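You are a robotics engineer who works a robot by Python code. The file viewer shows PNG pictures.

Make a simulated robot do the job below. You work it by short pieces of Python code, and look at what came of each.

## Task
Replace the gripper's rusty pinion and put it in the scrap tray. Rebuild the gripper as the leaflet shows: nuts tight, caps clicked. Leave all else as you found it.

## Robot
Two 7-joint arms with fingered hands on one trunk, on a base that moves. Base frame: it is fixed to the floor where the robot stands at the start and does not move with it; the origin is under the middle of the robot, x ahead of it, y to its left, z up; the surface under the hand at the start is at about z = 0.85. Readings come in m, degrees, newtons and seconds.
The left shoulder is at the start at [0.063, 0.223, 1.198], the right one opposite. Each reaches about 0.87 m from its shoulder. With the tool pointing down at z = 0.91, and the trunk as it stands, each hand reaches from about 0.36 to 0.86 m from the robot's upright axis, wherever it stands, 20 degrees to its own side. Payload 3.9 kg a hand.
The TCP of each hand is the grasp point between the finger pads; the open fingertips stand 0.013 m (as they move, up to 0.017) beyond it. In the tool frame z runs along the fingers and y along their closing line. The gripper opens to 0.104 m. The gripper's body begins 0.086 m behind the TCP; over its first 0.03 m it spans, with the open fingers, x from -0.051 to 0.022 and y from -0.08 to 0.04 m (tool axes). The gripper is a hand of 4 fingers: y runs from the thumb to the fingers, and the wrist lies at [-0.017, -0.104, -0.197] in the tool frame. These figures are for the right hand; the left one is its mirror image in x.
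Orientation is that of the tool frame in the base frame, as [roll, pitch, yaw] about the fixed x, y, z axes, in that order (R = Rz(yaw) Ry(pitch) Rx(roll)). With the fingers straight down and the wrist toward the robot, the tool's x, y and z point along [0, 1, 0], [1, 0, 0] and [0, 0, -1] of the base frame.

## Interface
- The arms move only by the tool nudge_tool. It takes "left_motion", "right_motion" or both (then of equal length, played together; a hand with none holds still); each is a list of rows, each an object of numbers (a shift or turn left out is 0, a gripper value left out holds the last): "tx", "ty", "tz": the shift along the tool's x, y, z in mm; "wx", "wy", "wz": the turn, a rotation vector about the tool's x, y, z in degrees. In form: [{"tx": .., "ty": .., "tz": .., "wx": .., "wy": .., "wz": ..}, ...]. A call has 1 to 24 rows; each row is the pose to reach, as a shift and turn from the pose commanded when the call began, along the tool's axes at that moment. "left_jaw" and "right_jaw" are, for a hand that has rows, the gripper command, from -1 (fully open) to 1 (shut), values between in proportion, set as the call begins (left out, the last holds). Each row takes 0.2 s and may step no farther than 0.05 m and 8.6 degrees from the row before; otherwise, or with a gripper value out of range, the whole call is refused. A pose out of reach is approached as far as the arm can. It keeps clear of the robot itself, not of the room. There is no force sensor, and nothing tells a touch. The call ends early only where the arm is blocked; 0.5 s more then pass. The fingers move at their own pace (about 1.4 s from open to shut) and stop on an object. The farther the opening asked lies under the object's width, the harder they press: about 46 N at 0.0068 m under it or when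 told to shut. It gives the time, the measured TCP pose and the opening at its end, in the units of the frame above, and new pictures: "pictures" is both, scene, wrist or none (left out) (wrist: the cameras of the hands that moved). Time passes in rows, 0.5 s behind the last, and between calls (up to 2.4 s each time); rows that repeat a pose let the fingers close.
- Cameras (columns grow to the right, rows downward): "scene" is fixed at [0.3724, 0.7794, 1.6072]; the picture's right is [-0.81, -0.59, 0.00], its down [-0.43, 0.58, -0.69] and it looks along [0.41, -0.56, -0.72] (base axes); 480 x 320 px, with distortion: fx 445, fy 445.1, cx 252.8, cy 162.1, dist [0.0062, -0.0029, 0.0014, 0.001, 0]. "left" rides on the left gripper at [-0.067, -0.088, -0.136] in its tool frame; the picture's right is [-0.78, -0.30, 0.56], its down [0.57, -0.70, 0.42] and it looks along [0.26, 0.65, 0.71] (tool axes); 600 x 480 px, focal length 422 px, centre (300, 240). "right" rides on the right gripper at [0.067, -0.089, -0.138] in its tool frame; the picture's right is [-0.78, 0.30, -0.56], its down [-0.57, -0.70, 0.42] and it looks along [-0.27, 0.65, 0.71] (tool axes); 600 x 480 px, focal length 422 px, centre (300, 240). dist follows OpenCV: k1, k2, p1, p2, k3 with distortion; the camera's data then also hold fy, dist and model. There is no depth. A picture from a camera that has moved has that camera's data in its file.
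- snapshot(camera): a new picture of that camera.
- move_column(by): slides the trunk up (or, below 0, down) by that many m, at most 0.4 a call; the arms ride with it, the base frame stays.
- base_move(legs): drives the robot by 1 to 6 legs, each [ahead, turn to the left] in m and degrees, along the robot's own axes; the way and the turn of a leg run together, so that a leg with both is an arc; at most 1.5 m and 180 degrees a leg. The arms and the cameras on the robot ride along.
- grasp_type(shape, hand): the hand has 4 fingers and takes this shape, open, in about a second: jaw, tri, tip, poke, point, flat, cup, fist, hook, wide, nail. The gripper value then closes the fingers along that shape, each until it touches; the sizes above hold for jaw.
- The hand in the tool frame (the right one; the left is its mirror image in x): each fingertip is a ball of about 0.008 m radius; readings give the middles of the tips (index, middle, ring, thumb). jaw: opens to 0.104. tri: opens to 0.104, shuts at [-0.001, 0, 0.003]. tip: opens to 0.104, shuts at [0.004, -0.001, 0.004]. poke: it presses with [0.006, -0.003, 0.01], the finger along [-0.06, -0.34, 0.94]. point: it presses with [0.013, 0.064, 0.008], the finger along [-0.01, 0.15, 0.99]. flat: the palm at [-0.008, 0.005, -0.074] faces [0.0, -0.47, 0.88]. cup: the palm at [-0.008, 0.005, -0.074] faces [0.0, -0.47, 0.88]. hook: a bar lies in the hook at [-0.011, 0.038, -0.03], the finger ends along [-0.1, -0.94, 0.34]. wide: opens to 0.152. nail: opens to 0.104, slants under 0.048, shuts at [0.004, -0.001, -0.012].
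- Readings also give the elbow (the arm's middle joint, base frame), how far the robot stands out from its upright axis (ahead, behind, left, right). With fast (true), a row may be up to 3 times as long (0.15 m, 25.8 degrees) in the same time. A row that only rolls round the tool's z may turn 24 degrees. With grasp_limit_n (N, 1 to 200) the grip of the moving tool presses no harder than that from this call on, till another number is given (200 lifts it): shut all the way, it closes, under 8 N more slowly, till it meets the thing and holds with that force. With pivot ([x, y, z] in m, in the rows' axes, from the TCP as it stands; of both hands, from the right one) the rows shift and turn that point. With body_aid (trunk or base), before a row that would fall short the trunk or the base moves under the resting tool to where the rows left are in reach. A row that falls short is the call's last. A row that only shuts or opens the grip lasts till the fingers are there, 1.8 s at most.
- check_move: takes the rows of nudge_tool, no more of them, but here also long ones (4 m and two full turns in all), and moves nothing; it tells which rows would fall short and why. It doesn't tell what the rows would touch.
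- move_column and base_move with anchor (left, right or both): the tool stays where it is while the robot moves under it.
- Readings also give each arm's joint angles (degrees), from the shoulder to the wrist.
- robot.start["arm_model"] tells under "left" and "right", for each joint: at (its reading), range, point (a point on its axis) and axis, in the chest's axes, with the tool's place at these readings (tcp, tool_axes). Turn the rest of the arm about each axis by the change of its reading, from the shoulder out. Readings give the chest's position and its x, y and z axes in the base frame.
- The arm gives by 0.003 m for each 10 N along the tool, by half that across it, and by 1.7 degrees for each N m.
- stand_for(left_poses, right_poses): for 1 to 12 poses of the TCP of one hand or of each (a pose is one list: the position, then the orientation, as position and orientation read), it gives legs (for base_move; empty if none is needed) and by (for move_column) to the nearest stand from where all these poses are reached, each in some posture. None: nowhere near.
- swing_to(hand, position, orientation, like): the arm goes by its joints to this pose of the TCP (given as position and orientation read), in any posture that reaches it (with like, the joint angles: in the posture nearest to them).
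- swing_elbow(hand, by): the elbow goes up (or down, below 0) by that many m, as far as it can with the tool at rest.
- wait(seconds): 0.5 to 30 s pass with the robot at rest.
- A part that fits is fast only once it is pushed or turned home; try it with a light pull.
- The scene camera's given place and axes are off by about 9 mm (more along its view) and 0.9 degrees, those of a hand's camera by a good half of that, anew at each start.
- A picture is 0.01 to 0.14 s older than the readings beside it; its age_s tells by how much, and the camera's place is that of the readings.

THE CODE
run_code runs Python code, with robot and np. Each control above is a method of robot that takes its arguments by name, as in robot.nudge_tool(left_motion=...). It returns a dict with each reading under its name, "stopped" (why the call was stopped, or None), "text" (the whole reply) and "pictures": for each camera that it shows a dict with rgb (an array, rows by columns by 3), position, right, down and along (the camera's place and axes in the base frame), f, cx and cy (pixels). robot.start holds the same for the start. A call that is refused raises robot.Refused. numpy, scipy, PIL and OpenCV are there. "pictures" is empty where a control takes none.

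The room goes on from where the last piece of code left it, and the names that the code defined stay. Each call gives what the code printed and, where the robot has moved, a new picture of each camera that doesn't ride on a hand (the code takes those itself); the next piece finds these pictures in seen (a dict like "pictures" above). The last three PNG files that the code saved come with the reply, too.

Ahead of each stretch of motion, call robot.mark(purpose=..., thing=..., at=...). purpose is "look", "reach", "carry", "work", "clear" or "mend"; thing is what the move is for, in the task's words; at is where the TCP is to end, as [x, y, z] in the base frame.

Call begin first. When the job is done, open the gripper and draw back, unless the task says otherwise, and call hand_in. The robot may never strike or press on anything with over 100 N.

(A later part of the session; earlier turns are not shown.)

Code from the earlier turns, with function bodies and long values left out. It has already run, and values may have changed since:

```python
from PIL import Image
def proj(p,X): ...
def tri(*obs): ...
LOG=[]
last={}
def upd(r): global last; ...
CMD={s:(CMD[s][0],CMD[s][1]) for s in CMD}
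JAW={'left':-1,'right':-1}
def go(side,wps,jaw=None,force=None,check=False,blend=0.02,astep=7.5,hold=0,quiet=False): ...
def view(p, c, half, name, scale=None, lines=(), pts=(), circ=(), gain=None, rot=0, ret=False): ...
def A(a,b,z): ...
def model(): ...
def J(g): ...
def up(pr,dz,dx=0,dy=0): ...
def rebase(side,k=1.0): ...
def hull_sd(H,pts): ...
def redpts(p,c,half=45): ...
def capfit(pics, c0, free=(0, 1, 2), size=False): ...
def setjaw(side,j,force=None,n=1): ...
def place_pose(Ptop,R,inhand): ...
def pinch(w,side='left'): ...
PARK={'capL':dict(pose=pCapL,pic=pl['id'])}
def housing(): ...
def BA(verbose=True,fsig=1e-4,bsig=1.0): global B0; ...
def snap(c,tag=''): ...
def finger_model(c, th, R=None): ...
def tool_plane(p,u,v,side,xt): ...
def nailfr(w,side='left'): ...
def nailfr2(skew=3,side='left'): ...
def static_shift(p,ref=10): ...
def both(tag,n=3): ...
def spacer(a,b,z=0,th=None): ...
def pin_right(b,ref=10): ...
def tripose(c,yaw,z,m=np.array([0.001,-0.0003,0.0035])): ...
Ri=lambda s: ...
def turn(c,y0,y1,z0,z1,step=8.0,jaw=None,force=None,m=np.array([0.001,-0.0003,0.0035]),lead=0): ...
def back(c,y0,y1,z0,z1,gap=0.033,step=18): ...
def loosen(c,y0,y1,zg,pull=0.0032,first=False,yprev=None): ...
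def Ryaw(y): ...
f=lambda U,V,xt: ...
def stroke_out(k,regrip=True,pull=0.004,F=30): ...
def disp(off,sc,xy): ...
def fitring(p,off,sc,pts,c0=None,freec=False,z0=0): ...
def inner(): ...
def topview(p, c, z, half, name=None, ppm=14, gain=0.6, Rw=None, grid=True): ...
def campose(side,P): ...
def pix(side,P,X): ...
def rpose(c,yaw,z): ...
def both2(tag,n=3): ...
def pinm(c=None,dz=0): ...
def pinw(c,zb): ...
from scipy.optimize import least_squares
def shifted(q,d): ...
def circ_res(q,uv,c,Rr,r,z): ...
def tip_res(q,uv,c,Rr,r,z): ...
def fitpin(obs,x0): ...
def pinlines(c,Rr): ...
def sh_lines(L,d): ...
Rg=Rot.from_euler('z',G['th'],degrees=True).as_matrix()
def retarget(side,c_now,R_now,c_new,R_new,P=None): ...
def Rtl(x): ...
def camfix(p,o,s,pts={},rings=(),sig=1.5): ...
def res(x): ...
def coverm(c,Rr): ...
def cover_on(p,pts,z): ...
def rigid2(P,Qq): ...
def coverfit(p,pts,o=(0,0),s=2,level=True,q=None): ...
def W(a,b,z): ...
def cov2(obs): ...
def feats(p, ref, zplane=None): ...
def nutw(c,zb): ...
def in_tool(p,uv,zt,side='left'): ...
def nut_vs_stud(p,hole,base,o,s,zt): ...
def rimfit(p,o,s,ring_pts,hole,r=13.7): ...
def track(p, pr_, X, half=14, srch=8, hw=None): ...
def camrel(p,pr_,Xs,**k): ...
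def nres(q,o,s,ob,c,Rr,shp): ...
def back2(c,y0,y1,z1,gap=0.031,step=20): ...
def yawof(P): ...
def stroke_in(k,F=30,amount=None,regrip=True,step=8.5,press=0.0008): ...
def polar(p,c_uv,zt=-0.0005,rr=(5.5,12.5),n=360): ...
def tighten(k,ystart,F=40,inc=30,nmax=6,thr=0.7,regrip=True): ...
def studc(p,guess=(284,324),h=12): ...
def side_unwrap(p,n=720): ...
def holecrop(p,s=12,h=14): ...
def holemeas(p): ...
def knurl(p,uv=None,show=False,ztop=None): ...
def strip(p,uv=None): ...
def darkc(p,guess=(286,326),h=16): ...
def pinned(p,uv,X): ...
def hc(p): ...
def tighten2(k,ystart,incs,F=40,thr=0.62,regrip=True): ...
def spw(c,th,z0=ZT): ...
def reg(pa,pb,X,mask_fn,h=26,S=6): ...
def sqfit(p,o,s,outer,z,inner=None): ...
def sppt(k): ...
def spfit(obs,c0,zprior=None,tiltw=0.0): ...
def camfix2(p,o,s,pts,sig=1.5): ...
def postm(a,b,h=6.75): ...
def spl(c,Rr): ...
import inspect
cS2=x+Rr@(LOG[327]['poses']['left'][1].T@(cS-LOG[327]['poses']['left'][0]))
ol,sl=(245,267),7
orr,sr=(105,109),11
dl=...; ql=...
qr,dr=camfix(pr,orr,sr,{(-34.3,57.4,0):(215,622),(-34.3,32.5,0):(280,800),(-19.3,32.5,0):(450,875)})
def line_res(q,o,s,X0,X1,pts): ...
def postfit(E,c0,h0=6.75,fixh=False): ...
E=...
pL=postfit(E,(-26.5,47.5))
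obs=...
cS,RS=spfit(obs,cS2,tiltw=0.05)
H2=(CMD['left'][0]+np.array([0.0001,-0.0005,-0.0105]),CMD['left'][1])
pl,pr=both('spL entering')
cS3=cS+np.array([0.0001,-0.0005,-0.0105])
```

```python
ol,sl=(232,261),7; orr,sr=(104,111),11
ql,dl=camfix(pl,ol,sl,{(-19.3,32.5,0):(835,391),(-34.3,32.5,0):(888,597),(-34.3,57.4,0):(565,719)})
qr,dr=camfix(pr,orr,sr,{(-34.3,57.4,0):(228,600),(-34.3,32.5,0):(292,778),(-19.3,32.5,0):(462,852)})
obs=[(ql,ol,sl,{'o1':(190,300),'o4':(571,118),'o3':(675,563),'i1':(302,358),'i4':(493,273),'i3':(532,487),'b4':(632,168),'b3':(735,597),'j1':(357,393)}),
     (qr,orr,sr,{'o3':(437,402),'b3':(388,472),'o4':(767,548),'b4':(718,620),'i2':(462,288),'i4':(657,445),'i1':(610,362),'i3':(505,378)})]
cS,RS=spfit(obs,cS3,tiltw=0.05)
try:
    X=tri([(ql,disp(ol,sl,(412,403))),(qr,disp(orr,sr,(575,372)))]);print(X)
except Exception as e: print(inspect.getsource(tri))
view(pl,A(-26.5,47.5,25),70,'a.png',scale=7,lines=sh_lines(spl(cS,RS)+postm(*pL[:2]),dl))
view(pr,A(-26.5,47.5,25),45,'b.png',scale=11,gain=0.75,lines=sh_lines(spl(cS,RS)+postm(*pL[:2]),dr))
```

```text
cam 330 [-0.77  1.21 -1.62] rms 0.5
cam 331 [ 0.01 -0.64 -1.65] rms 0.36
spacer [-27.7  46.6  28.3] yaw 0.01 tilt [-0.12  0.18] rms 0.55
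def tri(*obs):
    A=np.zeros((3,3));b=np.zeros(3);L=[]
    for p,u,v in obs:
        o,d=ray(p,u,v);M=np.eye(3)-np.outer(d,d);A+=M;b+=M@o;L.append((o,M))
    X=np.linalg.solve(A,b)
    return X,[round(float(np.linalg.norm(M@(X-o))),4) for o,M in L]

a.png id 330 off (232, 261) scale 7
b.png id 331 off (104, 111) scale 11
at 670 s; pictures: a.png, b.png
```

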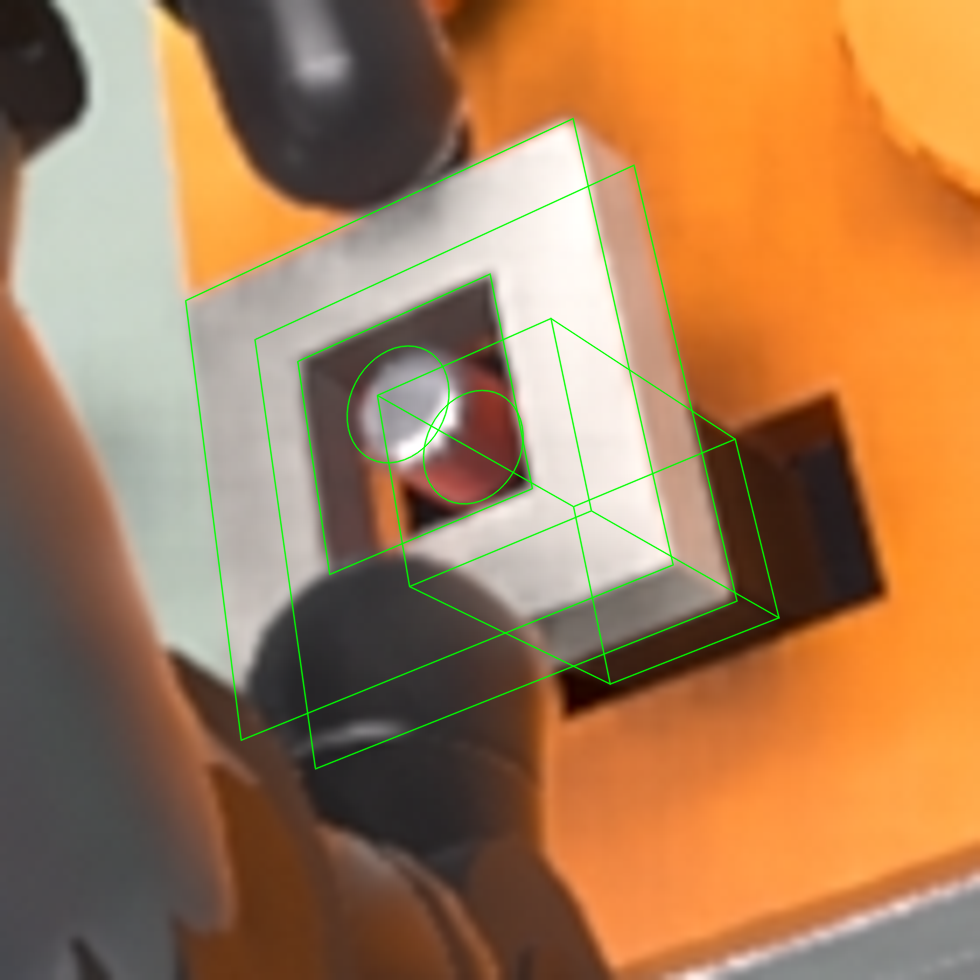

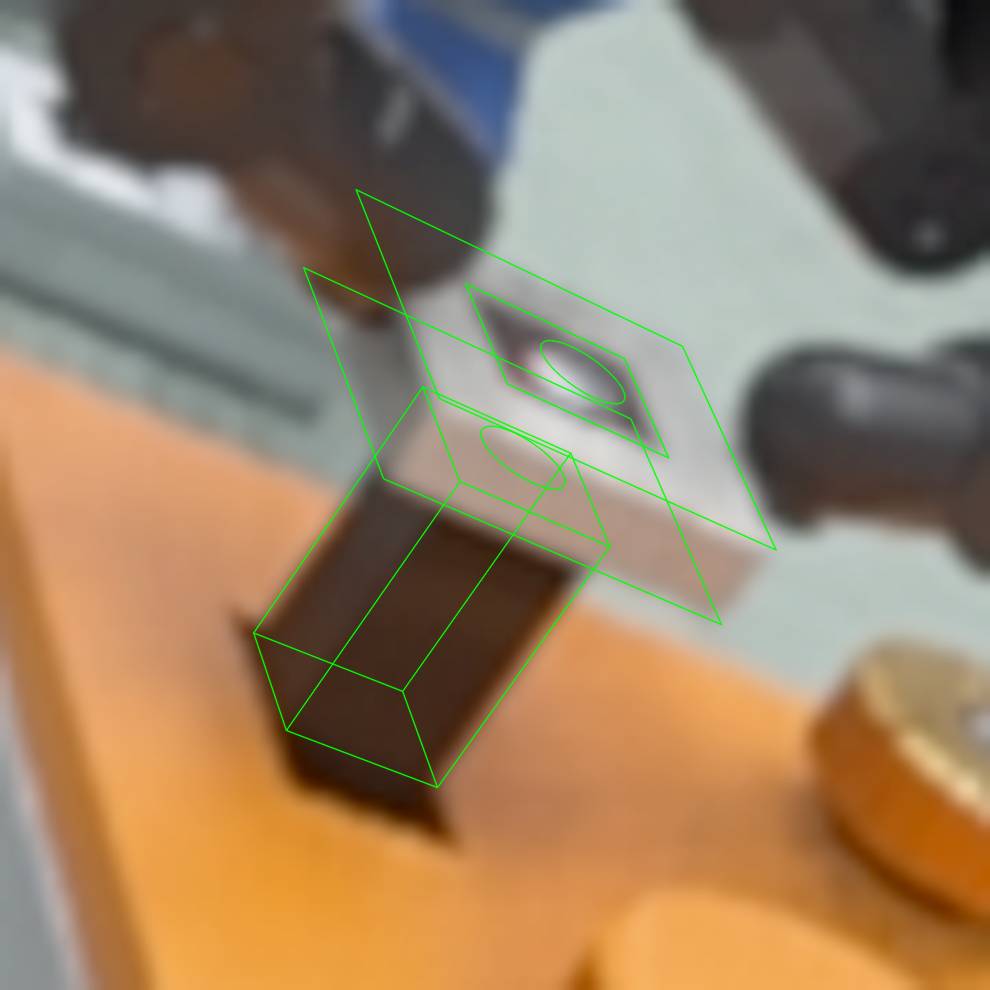

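```python
H3=(CMD['left'][0]+np.array([0.0012,0.0003,0]),CMD['left'][1])
go('left',[(H3[0],H3[1],0.002),(H3[0]-[0,0,0.008],H3[1],0.0016)],blend=0.0003)
pl,pr=both('spL on square')
cS4=cS+np.array([0.0012,0.0003,-0.008])
a=view(pl,A(-26.5,47.5,22),70,'a.png',scale=6,lines=sh_lines(spl(cS4,RS),dl),ret=True)
b=view(pr,A(-26.5,47.5,22),42,'b.png',scale=10,gain=0.75,lines=sh_lines(spl(cS4,RS),dr),ret=True)
Image.fromarray(np.hstack([a,b])).save('a.png')
```

```text
t 671.4 left [0.6857, 0.4696, 0.9675] [-179.3, 2.8, 98.8] gap 0.0222 err mm [-1.1  1.8  1.5] deg [ 0.1  0.2 -0.2] q [55, 91, -72, 133, 43, -57, 83]
observer shift [0.8575 1.1864] 0.9771833790277555
a.png id 332 off (233, 259) scale 6
b.png id 333 off (105, 117) scale 10
at 671 s; pictures: scene, a.png
```

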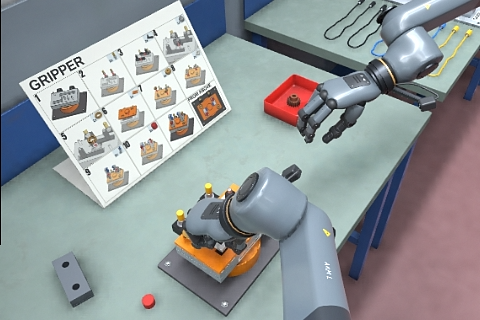

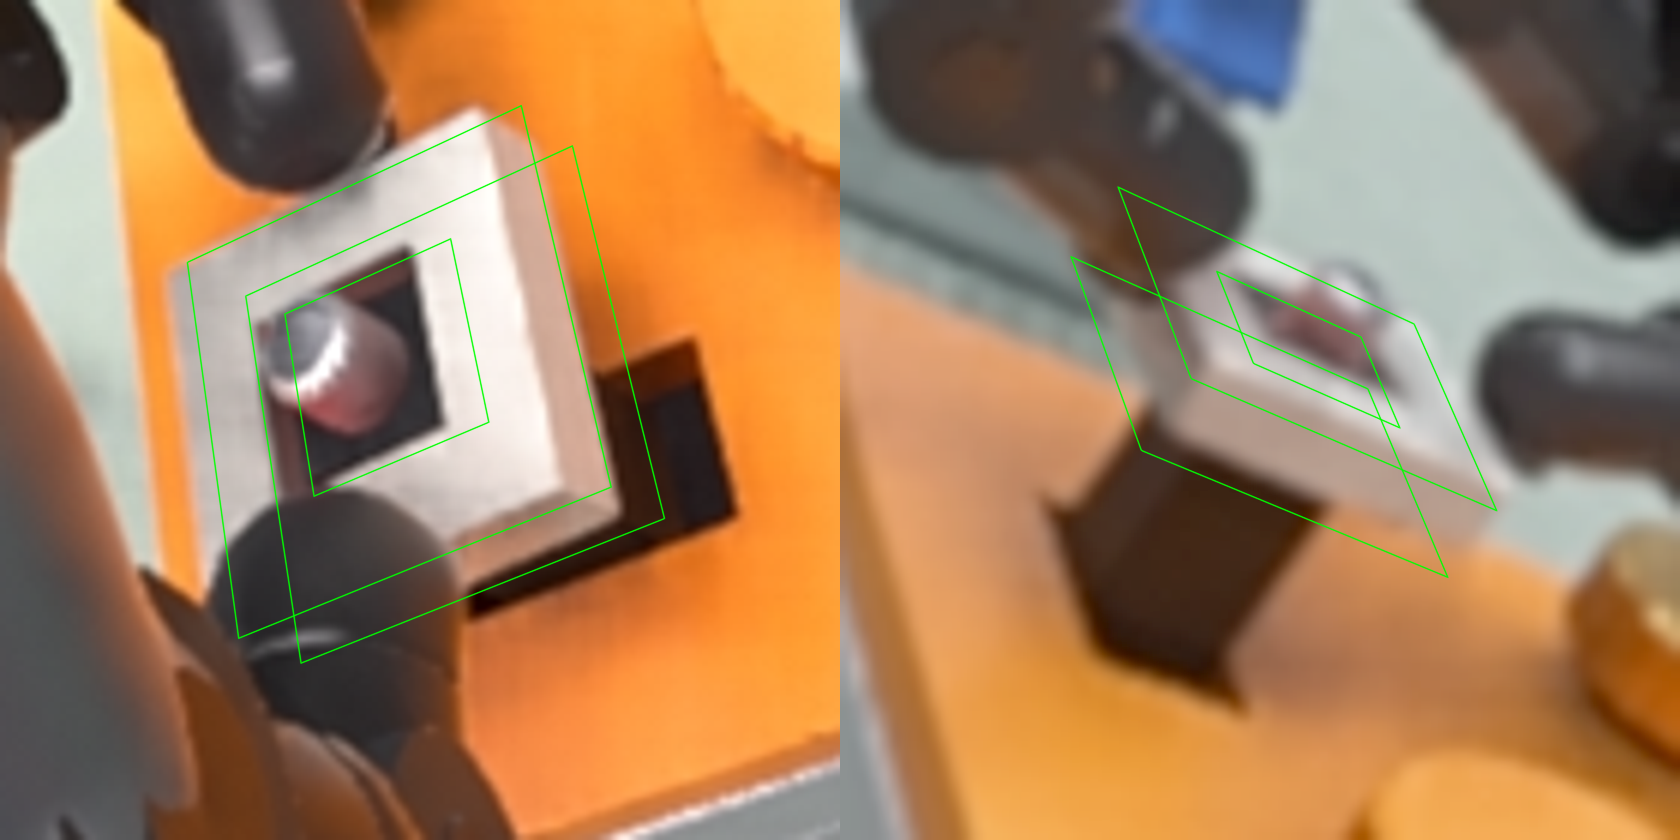

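```python
ol,sl=(233,259),6; orr,sr=(105,117),10
ql,dl=camfix(pl,ol,sl,{(-19.3,32.5,0):(696,337),(-34.3,32.5,0):(738,515),(-34.3,57.4,0):(468,620)})
qr,dr=camfix(pr,orr,sr,{(-34.3,57.4,0):(200,490),(-34.3,32.5,0):(258,655),(-19.3,32.5,0):(412,715)})
obs=[(ql,ol,sl,{'o1':(167,272),'o4':(480,107),'o3':(562,487),'i1':(257,325),'i4':(411,244),'i3':(444,426),'b4':(535,145),'b3':(620,512)}),
     (qr,orr,sr,{'o3':(365,362),'b3':(315,420),'o4':(672,488),'b4':(625,548),'i2':(385,280),'i4':(562,398),'i3':(420,340)})]
cS,RS=spfit(obs,cS4,tiltw=0.02)
view(pl,A(-26.5,47.5,25),70,'a.png',scale=7,lines=sh_lines(spl(cS,RS)+postm(*pL[:2]),dl))
view(pr,A(-26.5,47.5,25),45,'b.png',scale=11,gain=0.75,lines=sh_lines(spl(cS,RS)+postm(*pL[:2]),dr))
view(pl,A(-26.5,47.5,28),35,'c.png',scale=14,gain=0.7)
```

```text
cam 332 [-0.9  -0.45  0.05] rms 0.32
cam 333 [-0.3  -0.44 -1.44] rms 0.24
spacer [-25.7  47.8  21.3] yaw -0.34 tilt [-5.27 -0.14] rms 0.64
a.png id 332 off (230, 257) scale 7
b.png id 333 off (104, 111) scale 11
c.png id 332 off (261, 290) scale 14
at 671 s; pictures: a.png, b.png, c.png
```

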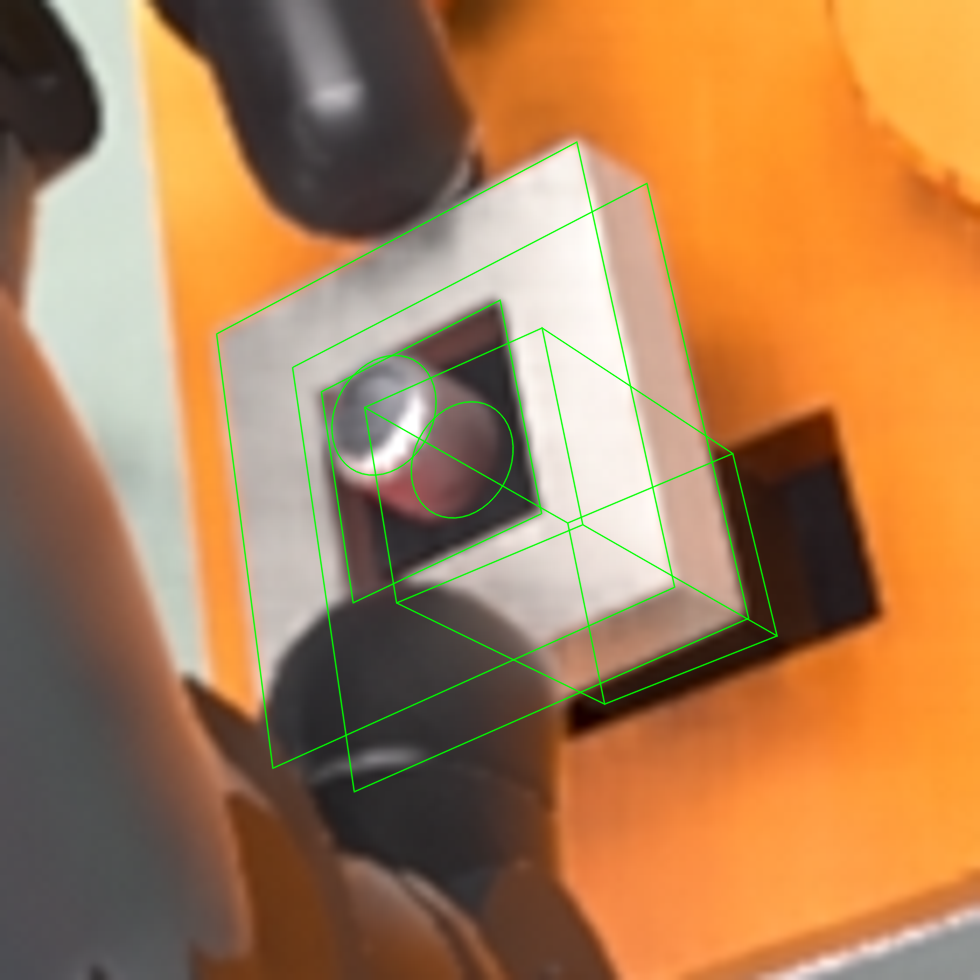

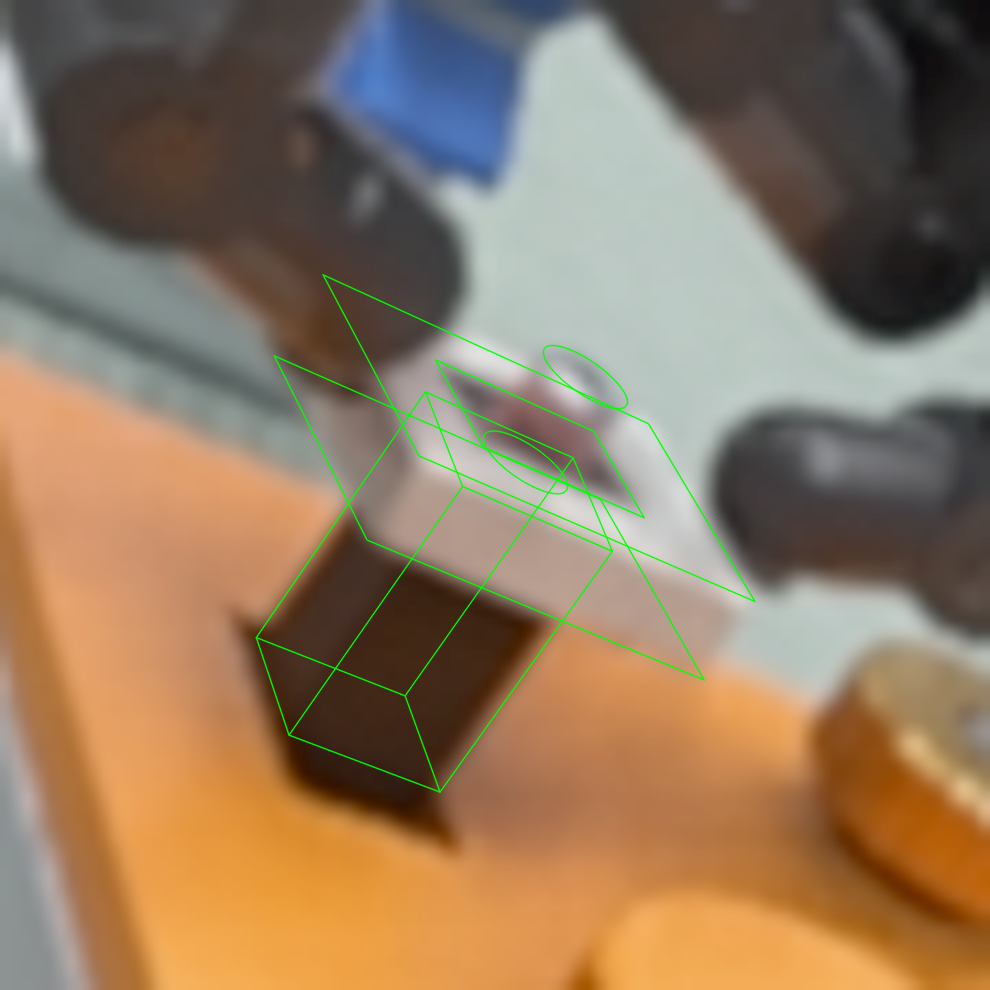

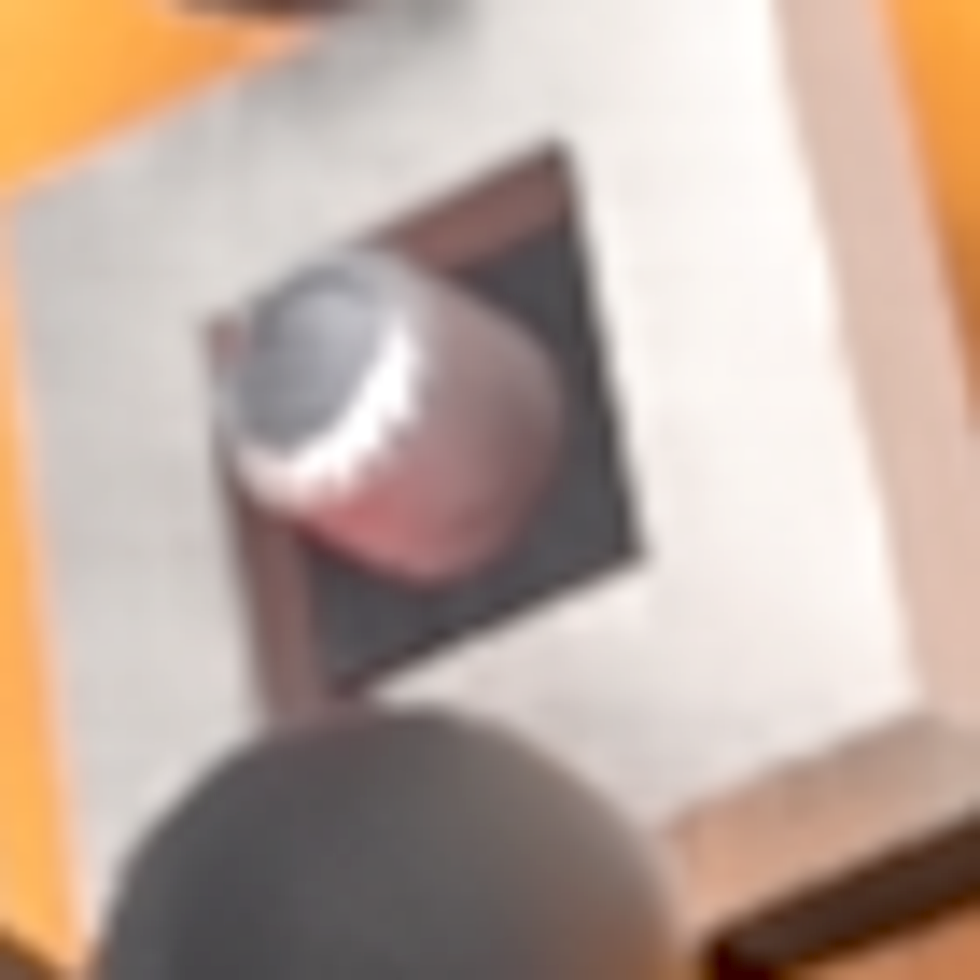

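```python
H4=(CMD['left'][0]+np.array([-0.0003,-0.0008,0]),CMD['left'][1]);print(H4[0])
go('left',[(H4[0]-[0,0,0.001],H4[1],0.002),(H4[0]-[0,0,0.0203],H4[1],0.003)],blend=0.0003)
pl,pr=both('spL down on cover')
c5=A(-26.3,47.1,0)
a=view(pl,A(-26.5,47.5,10),70,'a.png',scale=6,lines=sh_lines(spl(c5,Rg),dl),ret=True)
b=view(pr,A(-26.5,47.5,15),42,'b.png',scale=10,gain=0.75,lines=sh_lines(spl(c5,Rg),dr),ret=True)
Image.fromarray(np.hstack([a,b])).save('a.png')
```

```text
[0.6865 0.467  0.966 ]
t 673.4 left [0.686, 0.4679, 0.9456] [-179.3, 2.8, 98.8] gap 0.0222 err mm [-0.5  0.9 -0.1] deg [ 0.1  0.2 -0.2] q [52, 89, -73, 132, 39, -56, 85]
observer shift [0.8331 1.2143] 0.9778988806304618
a.png id 334 off (219, 252) scale 6
b.png id 335 off (101, 123) scale 10
at 673 s; pictures: scene, a.png
```

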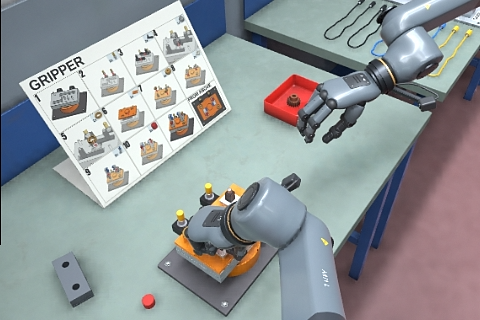

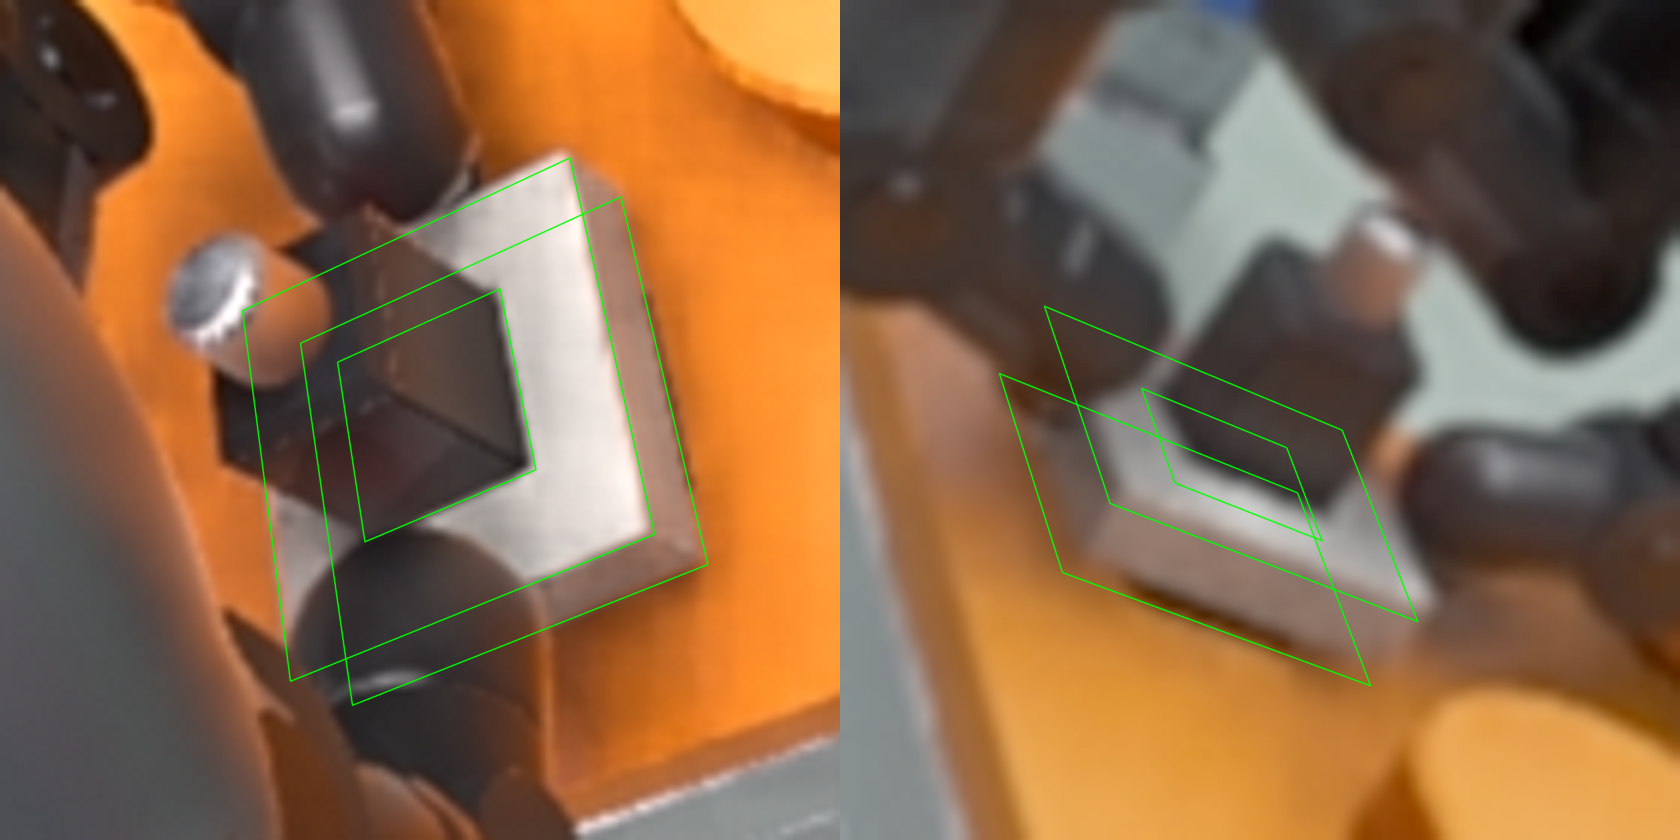

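```python
for i in range(9,46): print(i,LOG[i].get('tag'),LOG[i].get('cam',''),LOG[i]['poses']['left'][0],round(yawof(LOG[i]['poses']['left']),1))
print(LOG[10].keys())
```

```text
9 precapL left [0.6364 0.4694 1.0442] 0.1
10 precapL right [0.6364 0.4694 1.0442] 0.1
11 capL open left [0.685  0.4623 0.986 ] 14.7
12 capL open right [0.685  0.4623 0.986 ] 14.7
13 capL closed left [0.6852 0.4624 0.9858] 14.8
14 capL closed right [0.6852 0.4624 0.9858] 14.8
15 capL pulled left [0.6847 0.4615 1.0029] 14.8
16 capL pulled right [0.6847 0.4615 1.0029] 14.8
17 capL down left [0.699  0.6492 0.8668] 14.8
18 capL down right [0.699  0.6492 0.8668] 14.8
19 capL released left [0.6992 0.6491 0.8667] 14.8
20 capL released right [0.6992 0.6491 0.8667] 14.8
21 capR open left [0.7427 0.3708 0.9816] 3.2
22 capR open right [0.7427 0.3708 0.9816] 3.2
23 capR pulled left [0.7398 0.3717 1.0016] 3.3
24 capR pulled right [0.7398 0.3717 1.0016] 3.3
25 capR down left [0.7669 0.5857 0.8642] 3.3
26 capR released left [0.7672 0.5854 0.8645] 3.2
27 capR released right [0.7672 0.5854 0.8645] 3.2
28 fingL open left [0.715  0.4687 1.0222] 104.9
29 fingL open right [0.715  0.4687 1.0222] 104.9
30 fingL closed left [0.7113 0.4668 1.0217] 104.0
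31 fingL lifted left [0.7127 0.4666 1.0564] 104.0
32 fingL lifted right [0.7127 0.4666 1.0564] 104.0
33 fingL down left [0.7818 0.7249 0.9228] 104.0
34 fingL released left [0.7822 0.7246 0.9234] 104.0
35 fingL released right [0.7822 0.7246 0.9234] 104.0
36 fingR open left [0.7094 0.3734 1.0212] 104.7
37 fingR open right [0.7094 0.3734 1.0212] 104.7
38 fingR lifted left [0.7097 0.3746 1.0552] 104.7
39 fingR lifted right [0.7097 0.3746 1.0552] 104.7
40 fingR down left [0.7442 0.8098 0.9228] 105.1
41 fingR released left [0.7447 0.8082 0.9246] 105.1
42 fingR released right [0.7447 0.8082 0.9246] 105.1
43 spL open left [0.6852 0.466  0.955 ] 102.4
44 spL open right [0.6852 0.466  0.955 ] 102.4
45 spL closed left [0.6863 0.4677 0.9545] 101.8
dict_keys(['position', 'right', 'down', 'along', 'f', 'cx', 'cy', 'age_s', 'rgb', 'cam', 'tag', 'id', 'poses', 'tips'])
at 673 s; pictures: none, as the robot has not moved
```

```python
def sheet(ids,name,sc=1.4,cols=2):
    ims=[np.array(Image.fromarray(LOG[i]['rgb']).resize((int(600*sc),int(480*sc)),Image.BICUBIC)) for i in ids]
    while len(ims)%cols: ims.append(np.zeros_like(ims[0]))
    Image.fromarray(np.vstack([np.hstack(ims[i:i+cols]) for i in range(0,len(ims),cols)])).save(name)
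sheet([28,29,31,32],'a.png');sheet([36,37,38,39],'b.png');sheet([34,41,42,10],'c.png')
```

```text
at 673 s; pictures: a.png, b.png, c.png
```

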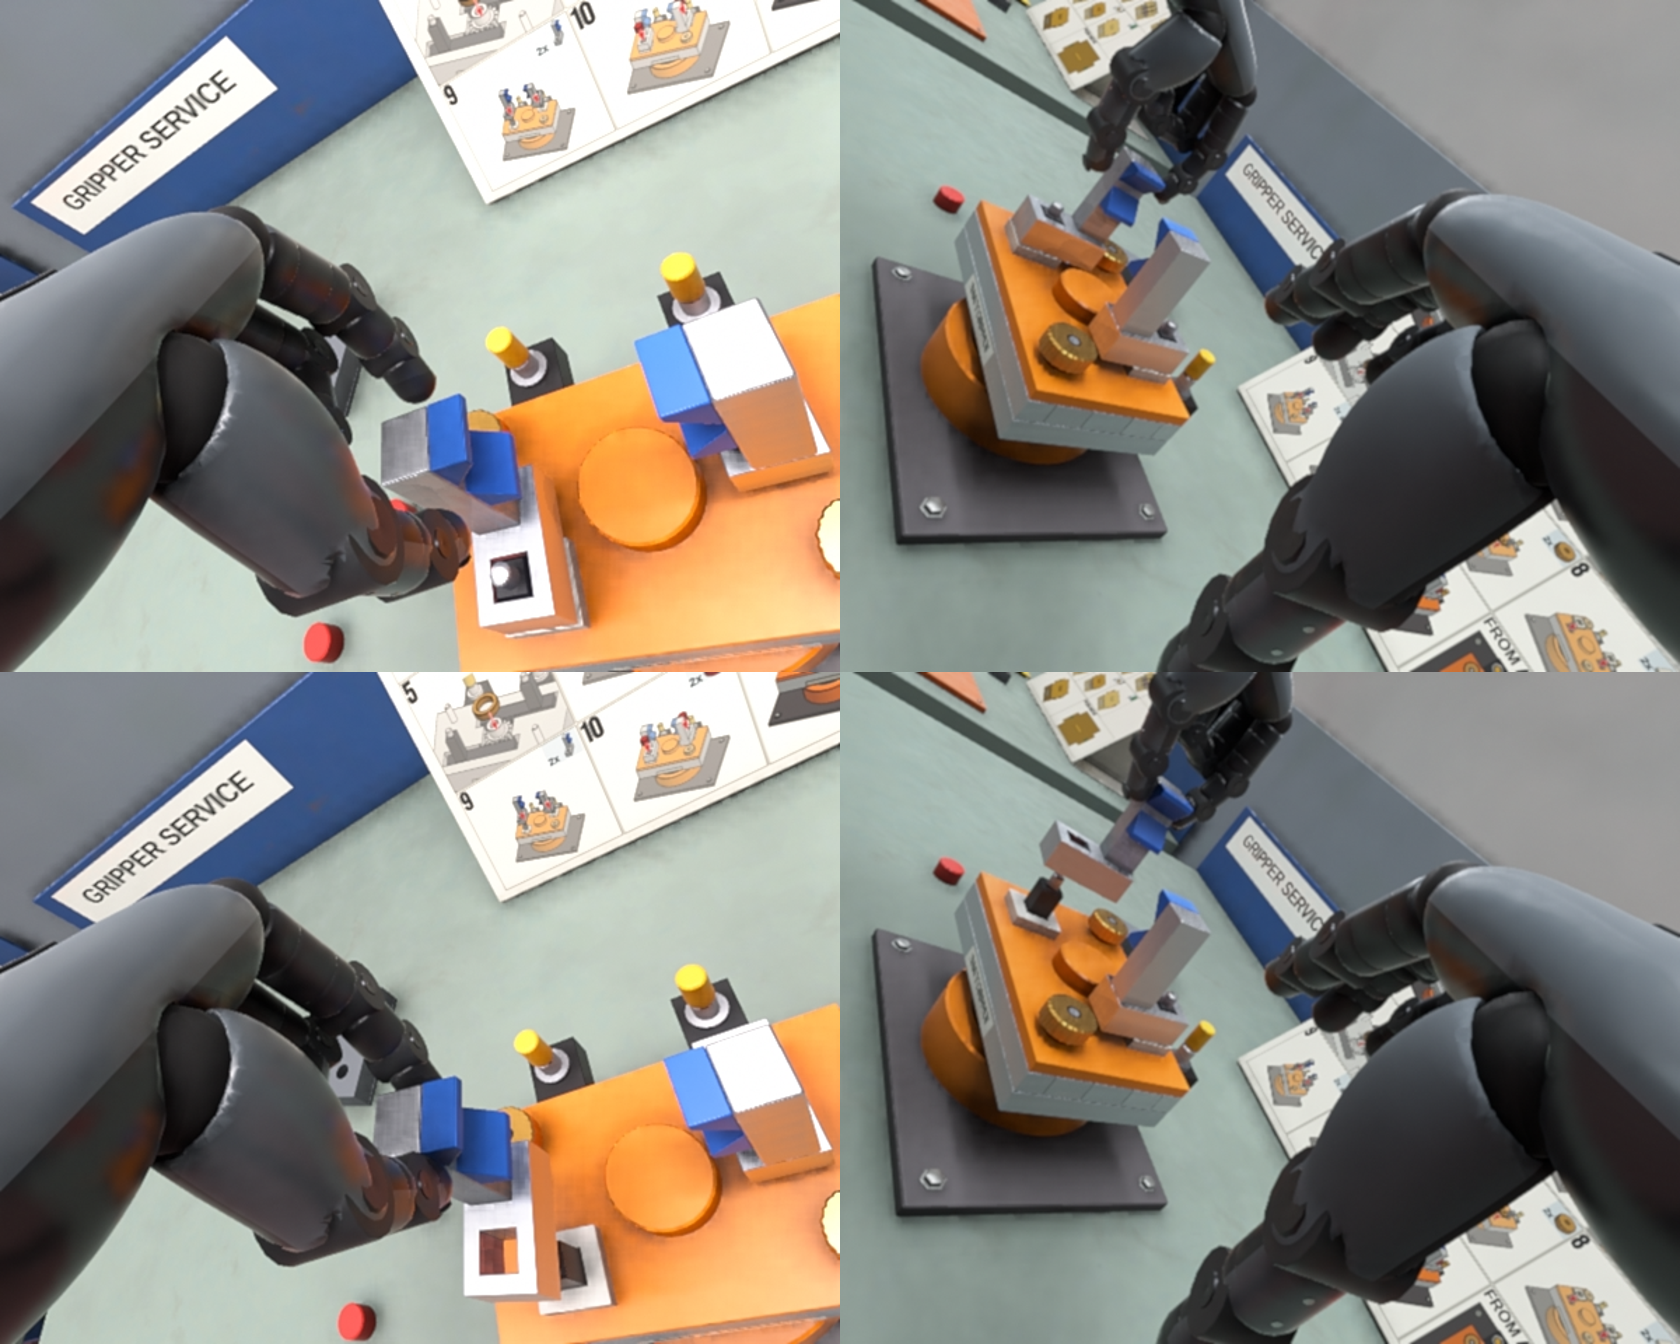

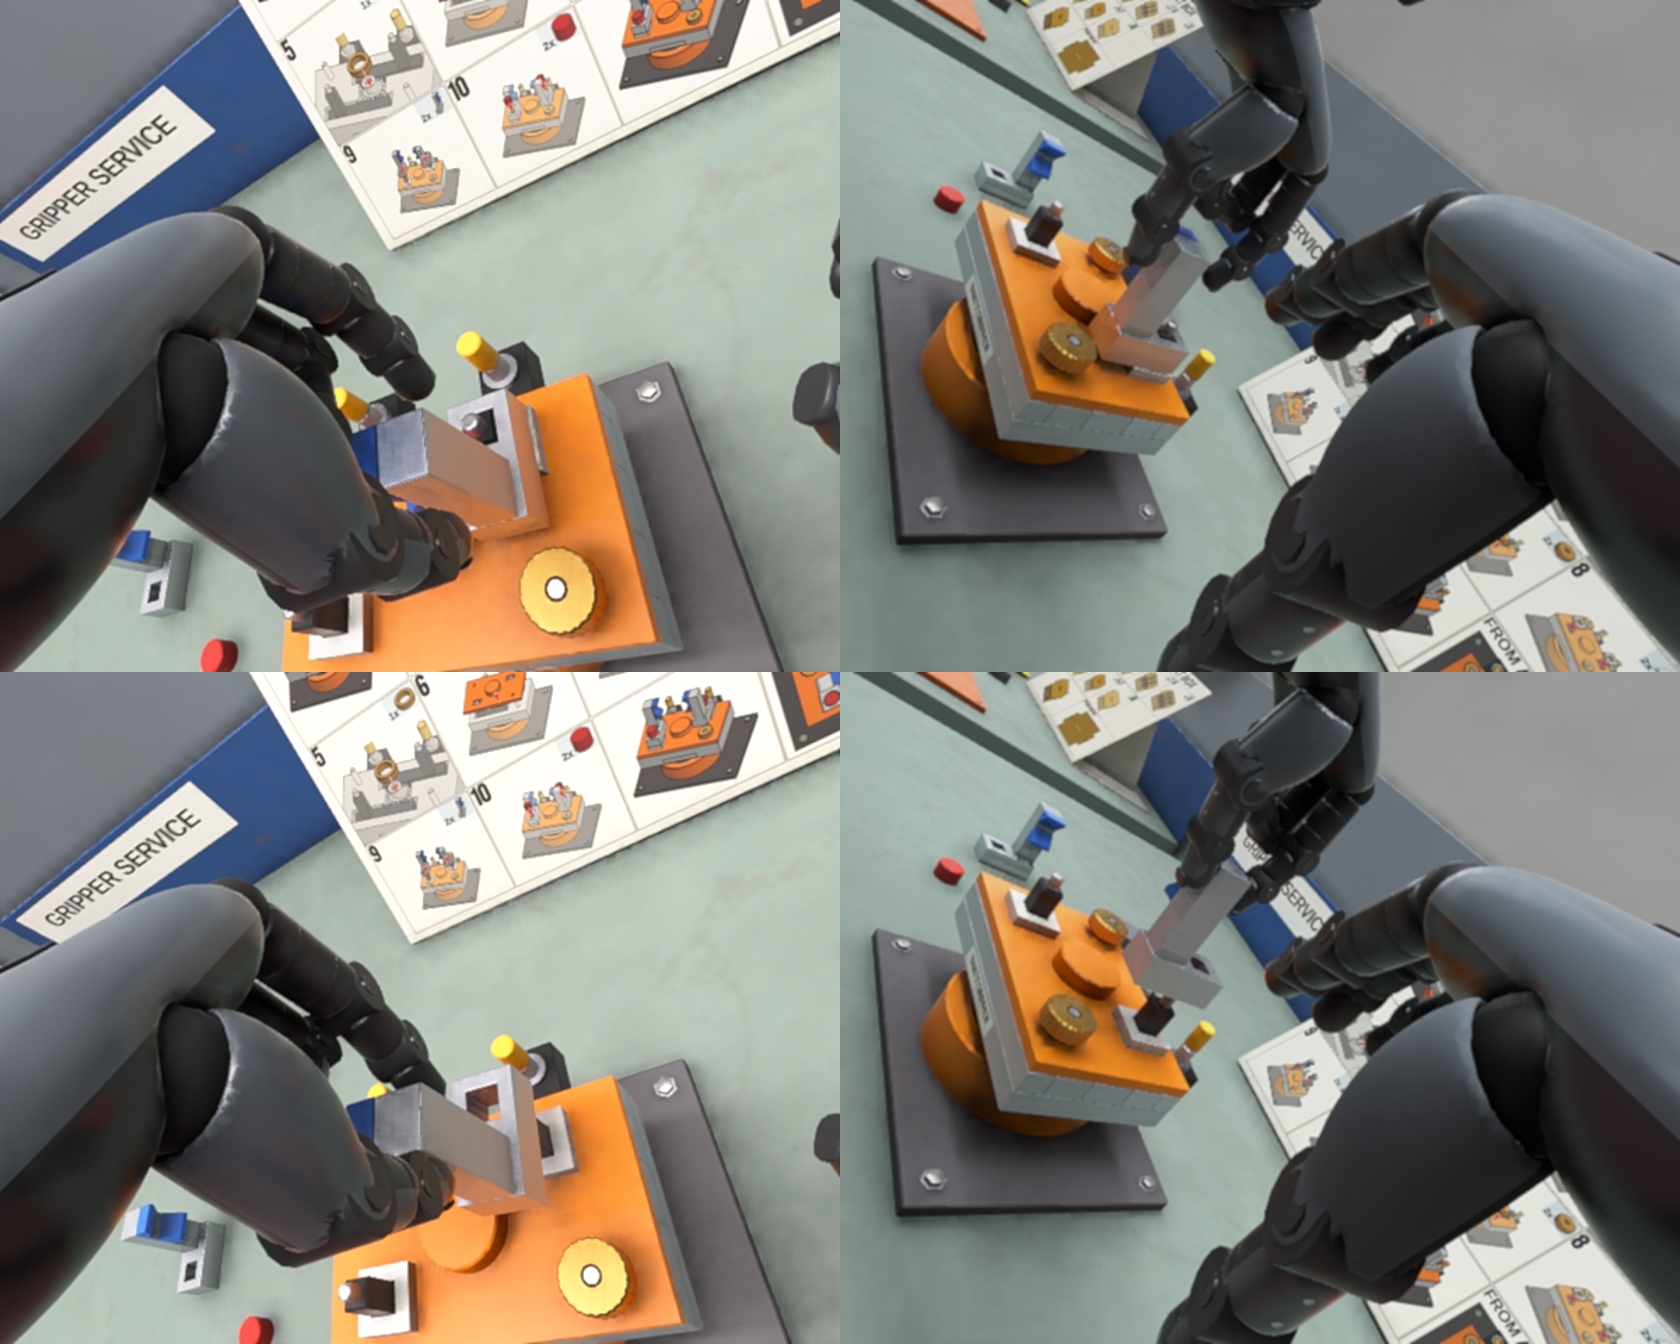

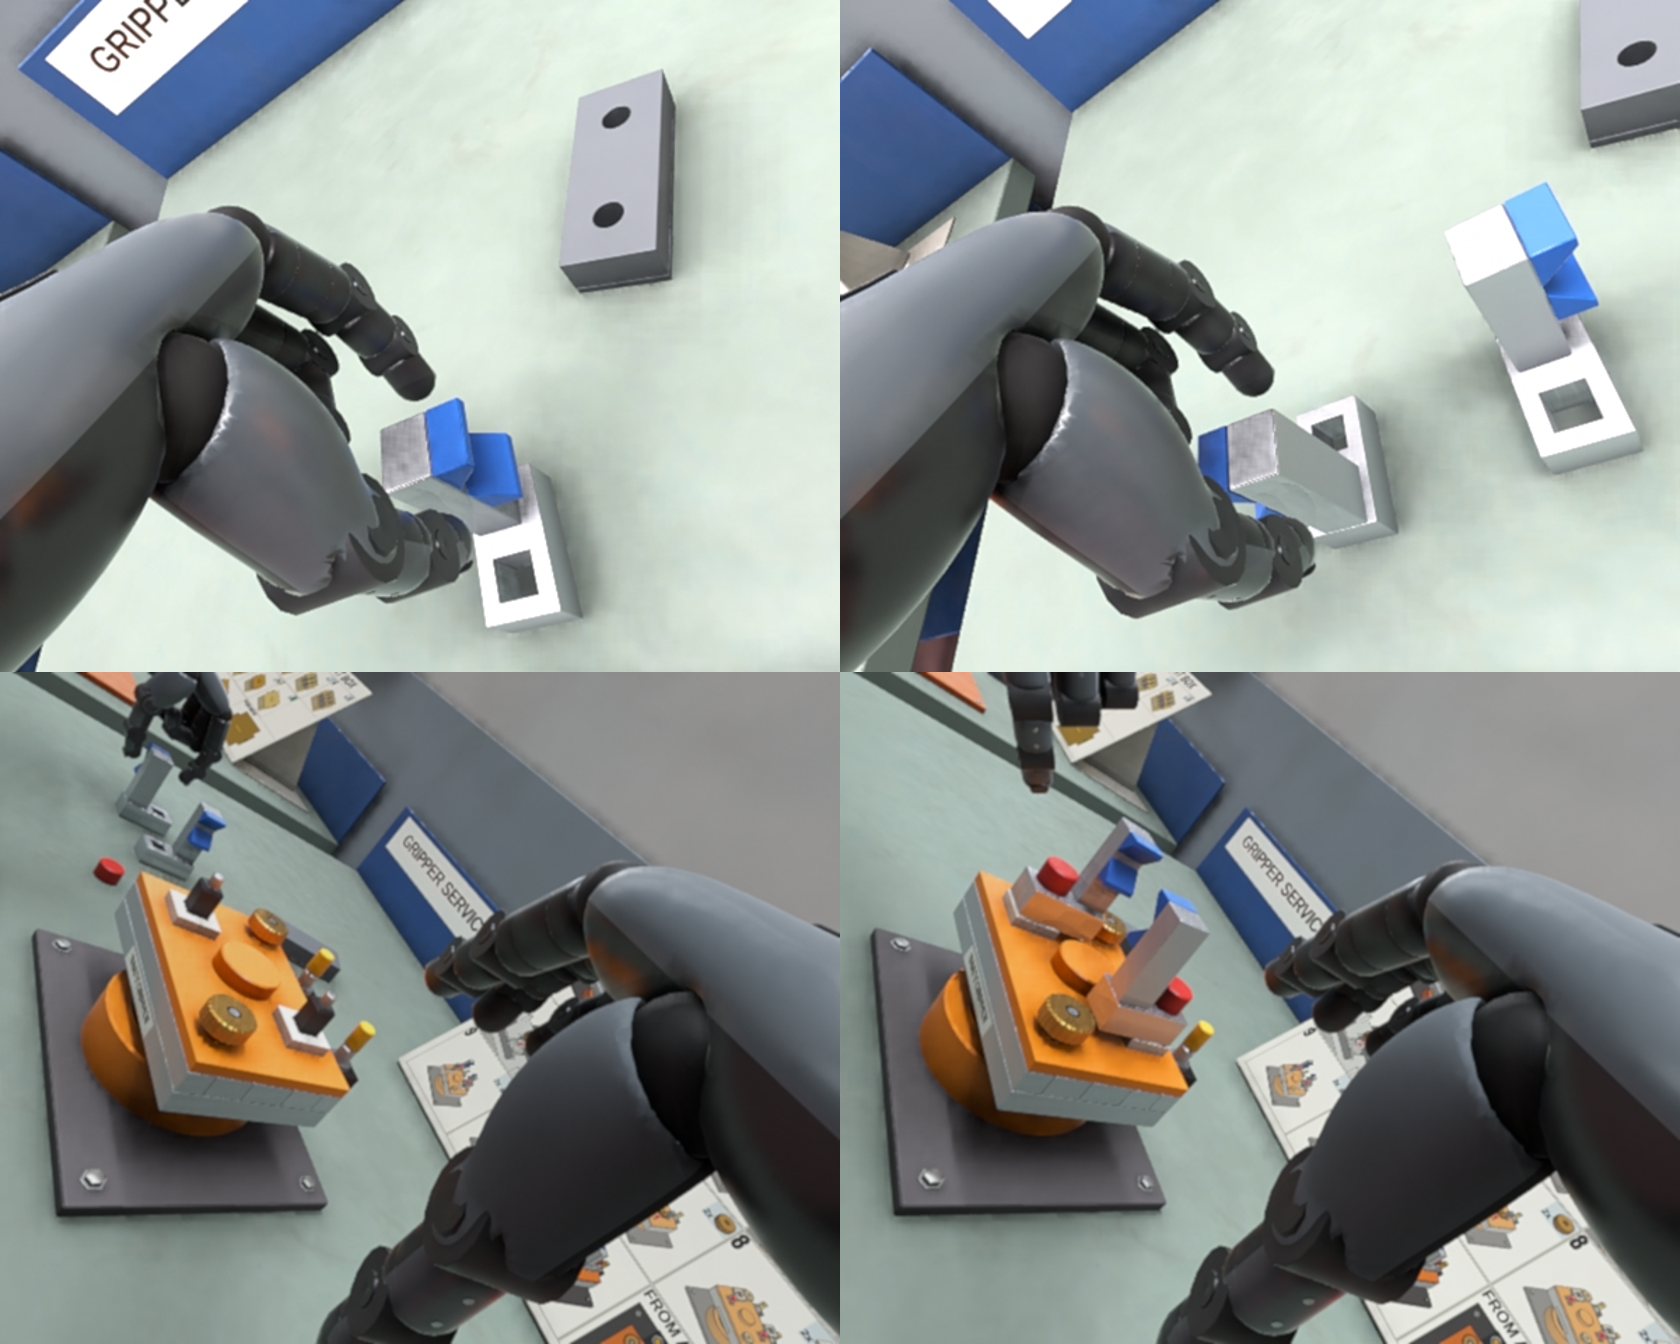

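```python
P=up(CMD['left'],-0.0015)
go('left',[(P[0],P[1],0.002)])
robot.mark(purpose='clear',thing='spacer',at=up(P,0.05)[0].tolist())
setjaw('left',J(0.035))
p1=snap('left','spL placed')
gF=PARK['fingR']['pose'];Hf=up(gF,0.05)
go('left',[(up(P,0.035)[0],P[1],0.012,0.004),(up(P,0.058)[0],P[1],0.02,0.02)])
robot.mark(purpose='reach',thing='finger',at=gF[0].tolist())
go('left',[([0.705,0.60,1.005],gF[1],0.04,0.05),([0.738,0.77,0.99],gF[1],0.04,0.03),(Hf[0],gF[1],0.02)])
r=upd(robot.grasp_type(shape='tip',hand='left'));JAW['left']=-1
pl,pr=both('fingR above2')
SPLON=pr
print(last['left_finger_gap'])
sheet([pl['id'],pr['id']],'a.png')
view(pr,A(0,0,10),90,'b.png',scale=6)
```

```text
t 673.9 left [0.6858, 0.4686, 0.9442] [-179.3, 2.8, 98.8] gap 0.0222 err mm [-0.7  1.6 -0. ] deg [ 0.1  0.2 -0.2] q [52, 89, -73, 131, 39, -56, 85]
t 675.4 left [0.6859, 0.4687, 0.9437] [-179.3, 2.8, 98.8] gap 0.0353 err mm [-0.6  1.7 -0.5] deg [ 0.1  0.2 -0.2] q [52, 88, -73, 131, 39, -56, 85]
  tips [-0.0092, 0.0254, -0.0112] [-0.0004, -0.0268, -0.0136]
t 677.1 left [0.6856, 0.4683, 1.0027] [-179.3, 2.8, 98.8] gap 0.0353 err mm [-0.9  1.3  0.5] deg [ 0.1  0.2 -0.2] q [57, 93, -68, 135, 50, -60, 80]
t 679.8 left [0.7436, 0.8117, 0.9744] [178.4, 0.6, 104.9] gap 0.0353 err mm [-1.4  1.7  0.9] deg [-0.1  0.1 -0. ] q [57, 98, -77, 88, 87, -32, 27]
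observer shift [0.7925 1.2994] 0.9729832863091368
0.0975
b.png id 338 off (89, 121) scale 6
at 681 s; pictures: scene, a.png, b.png
```

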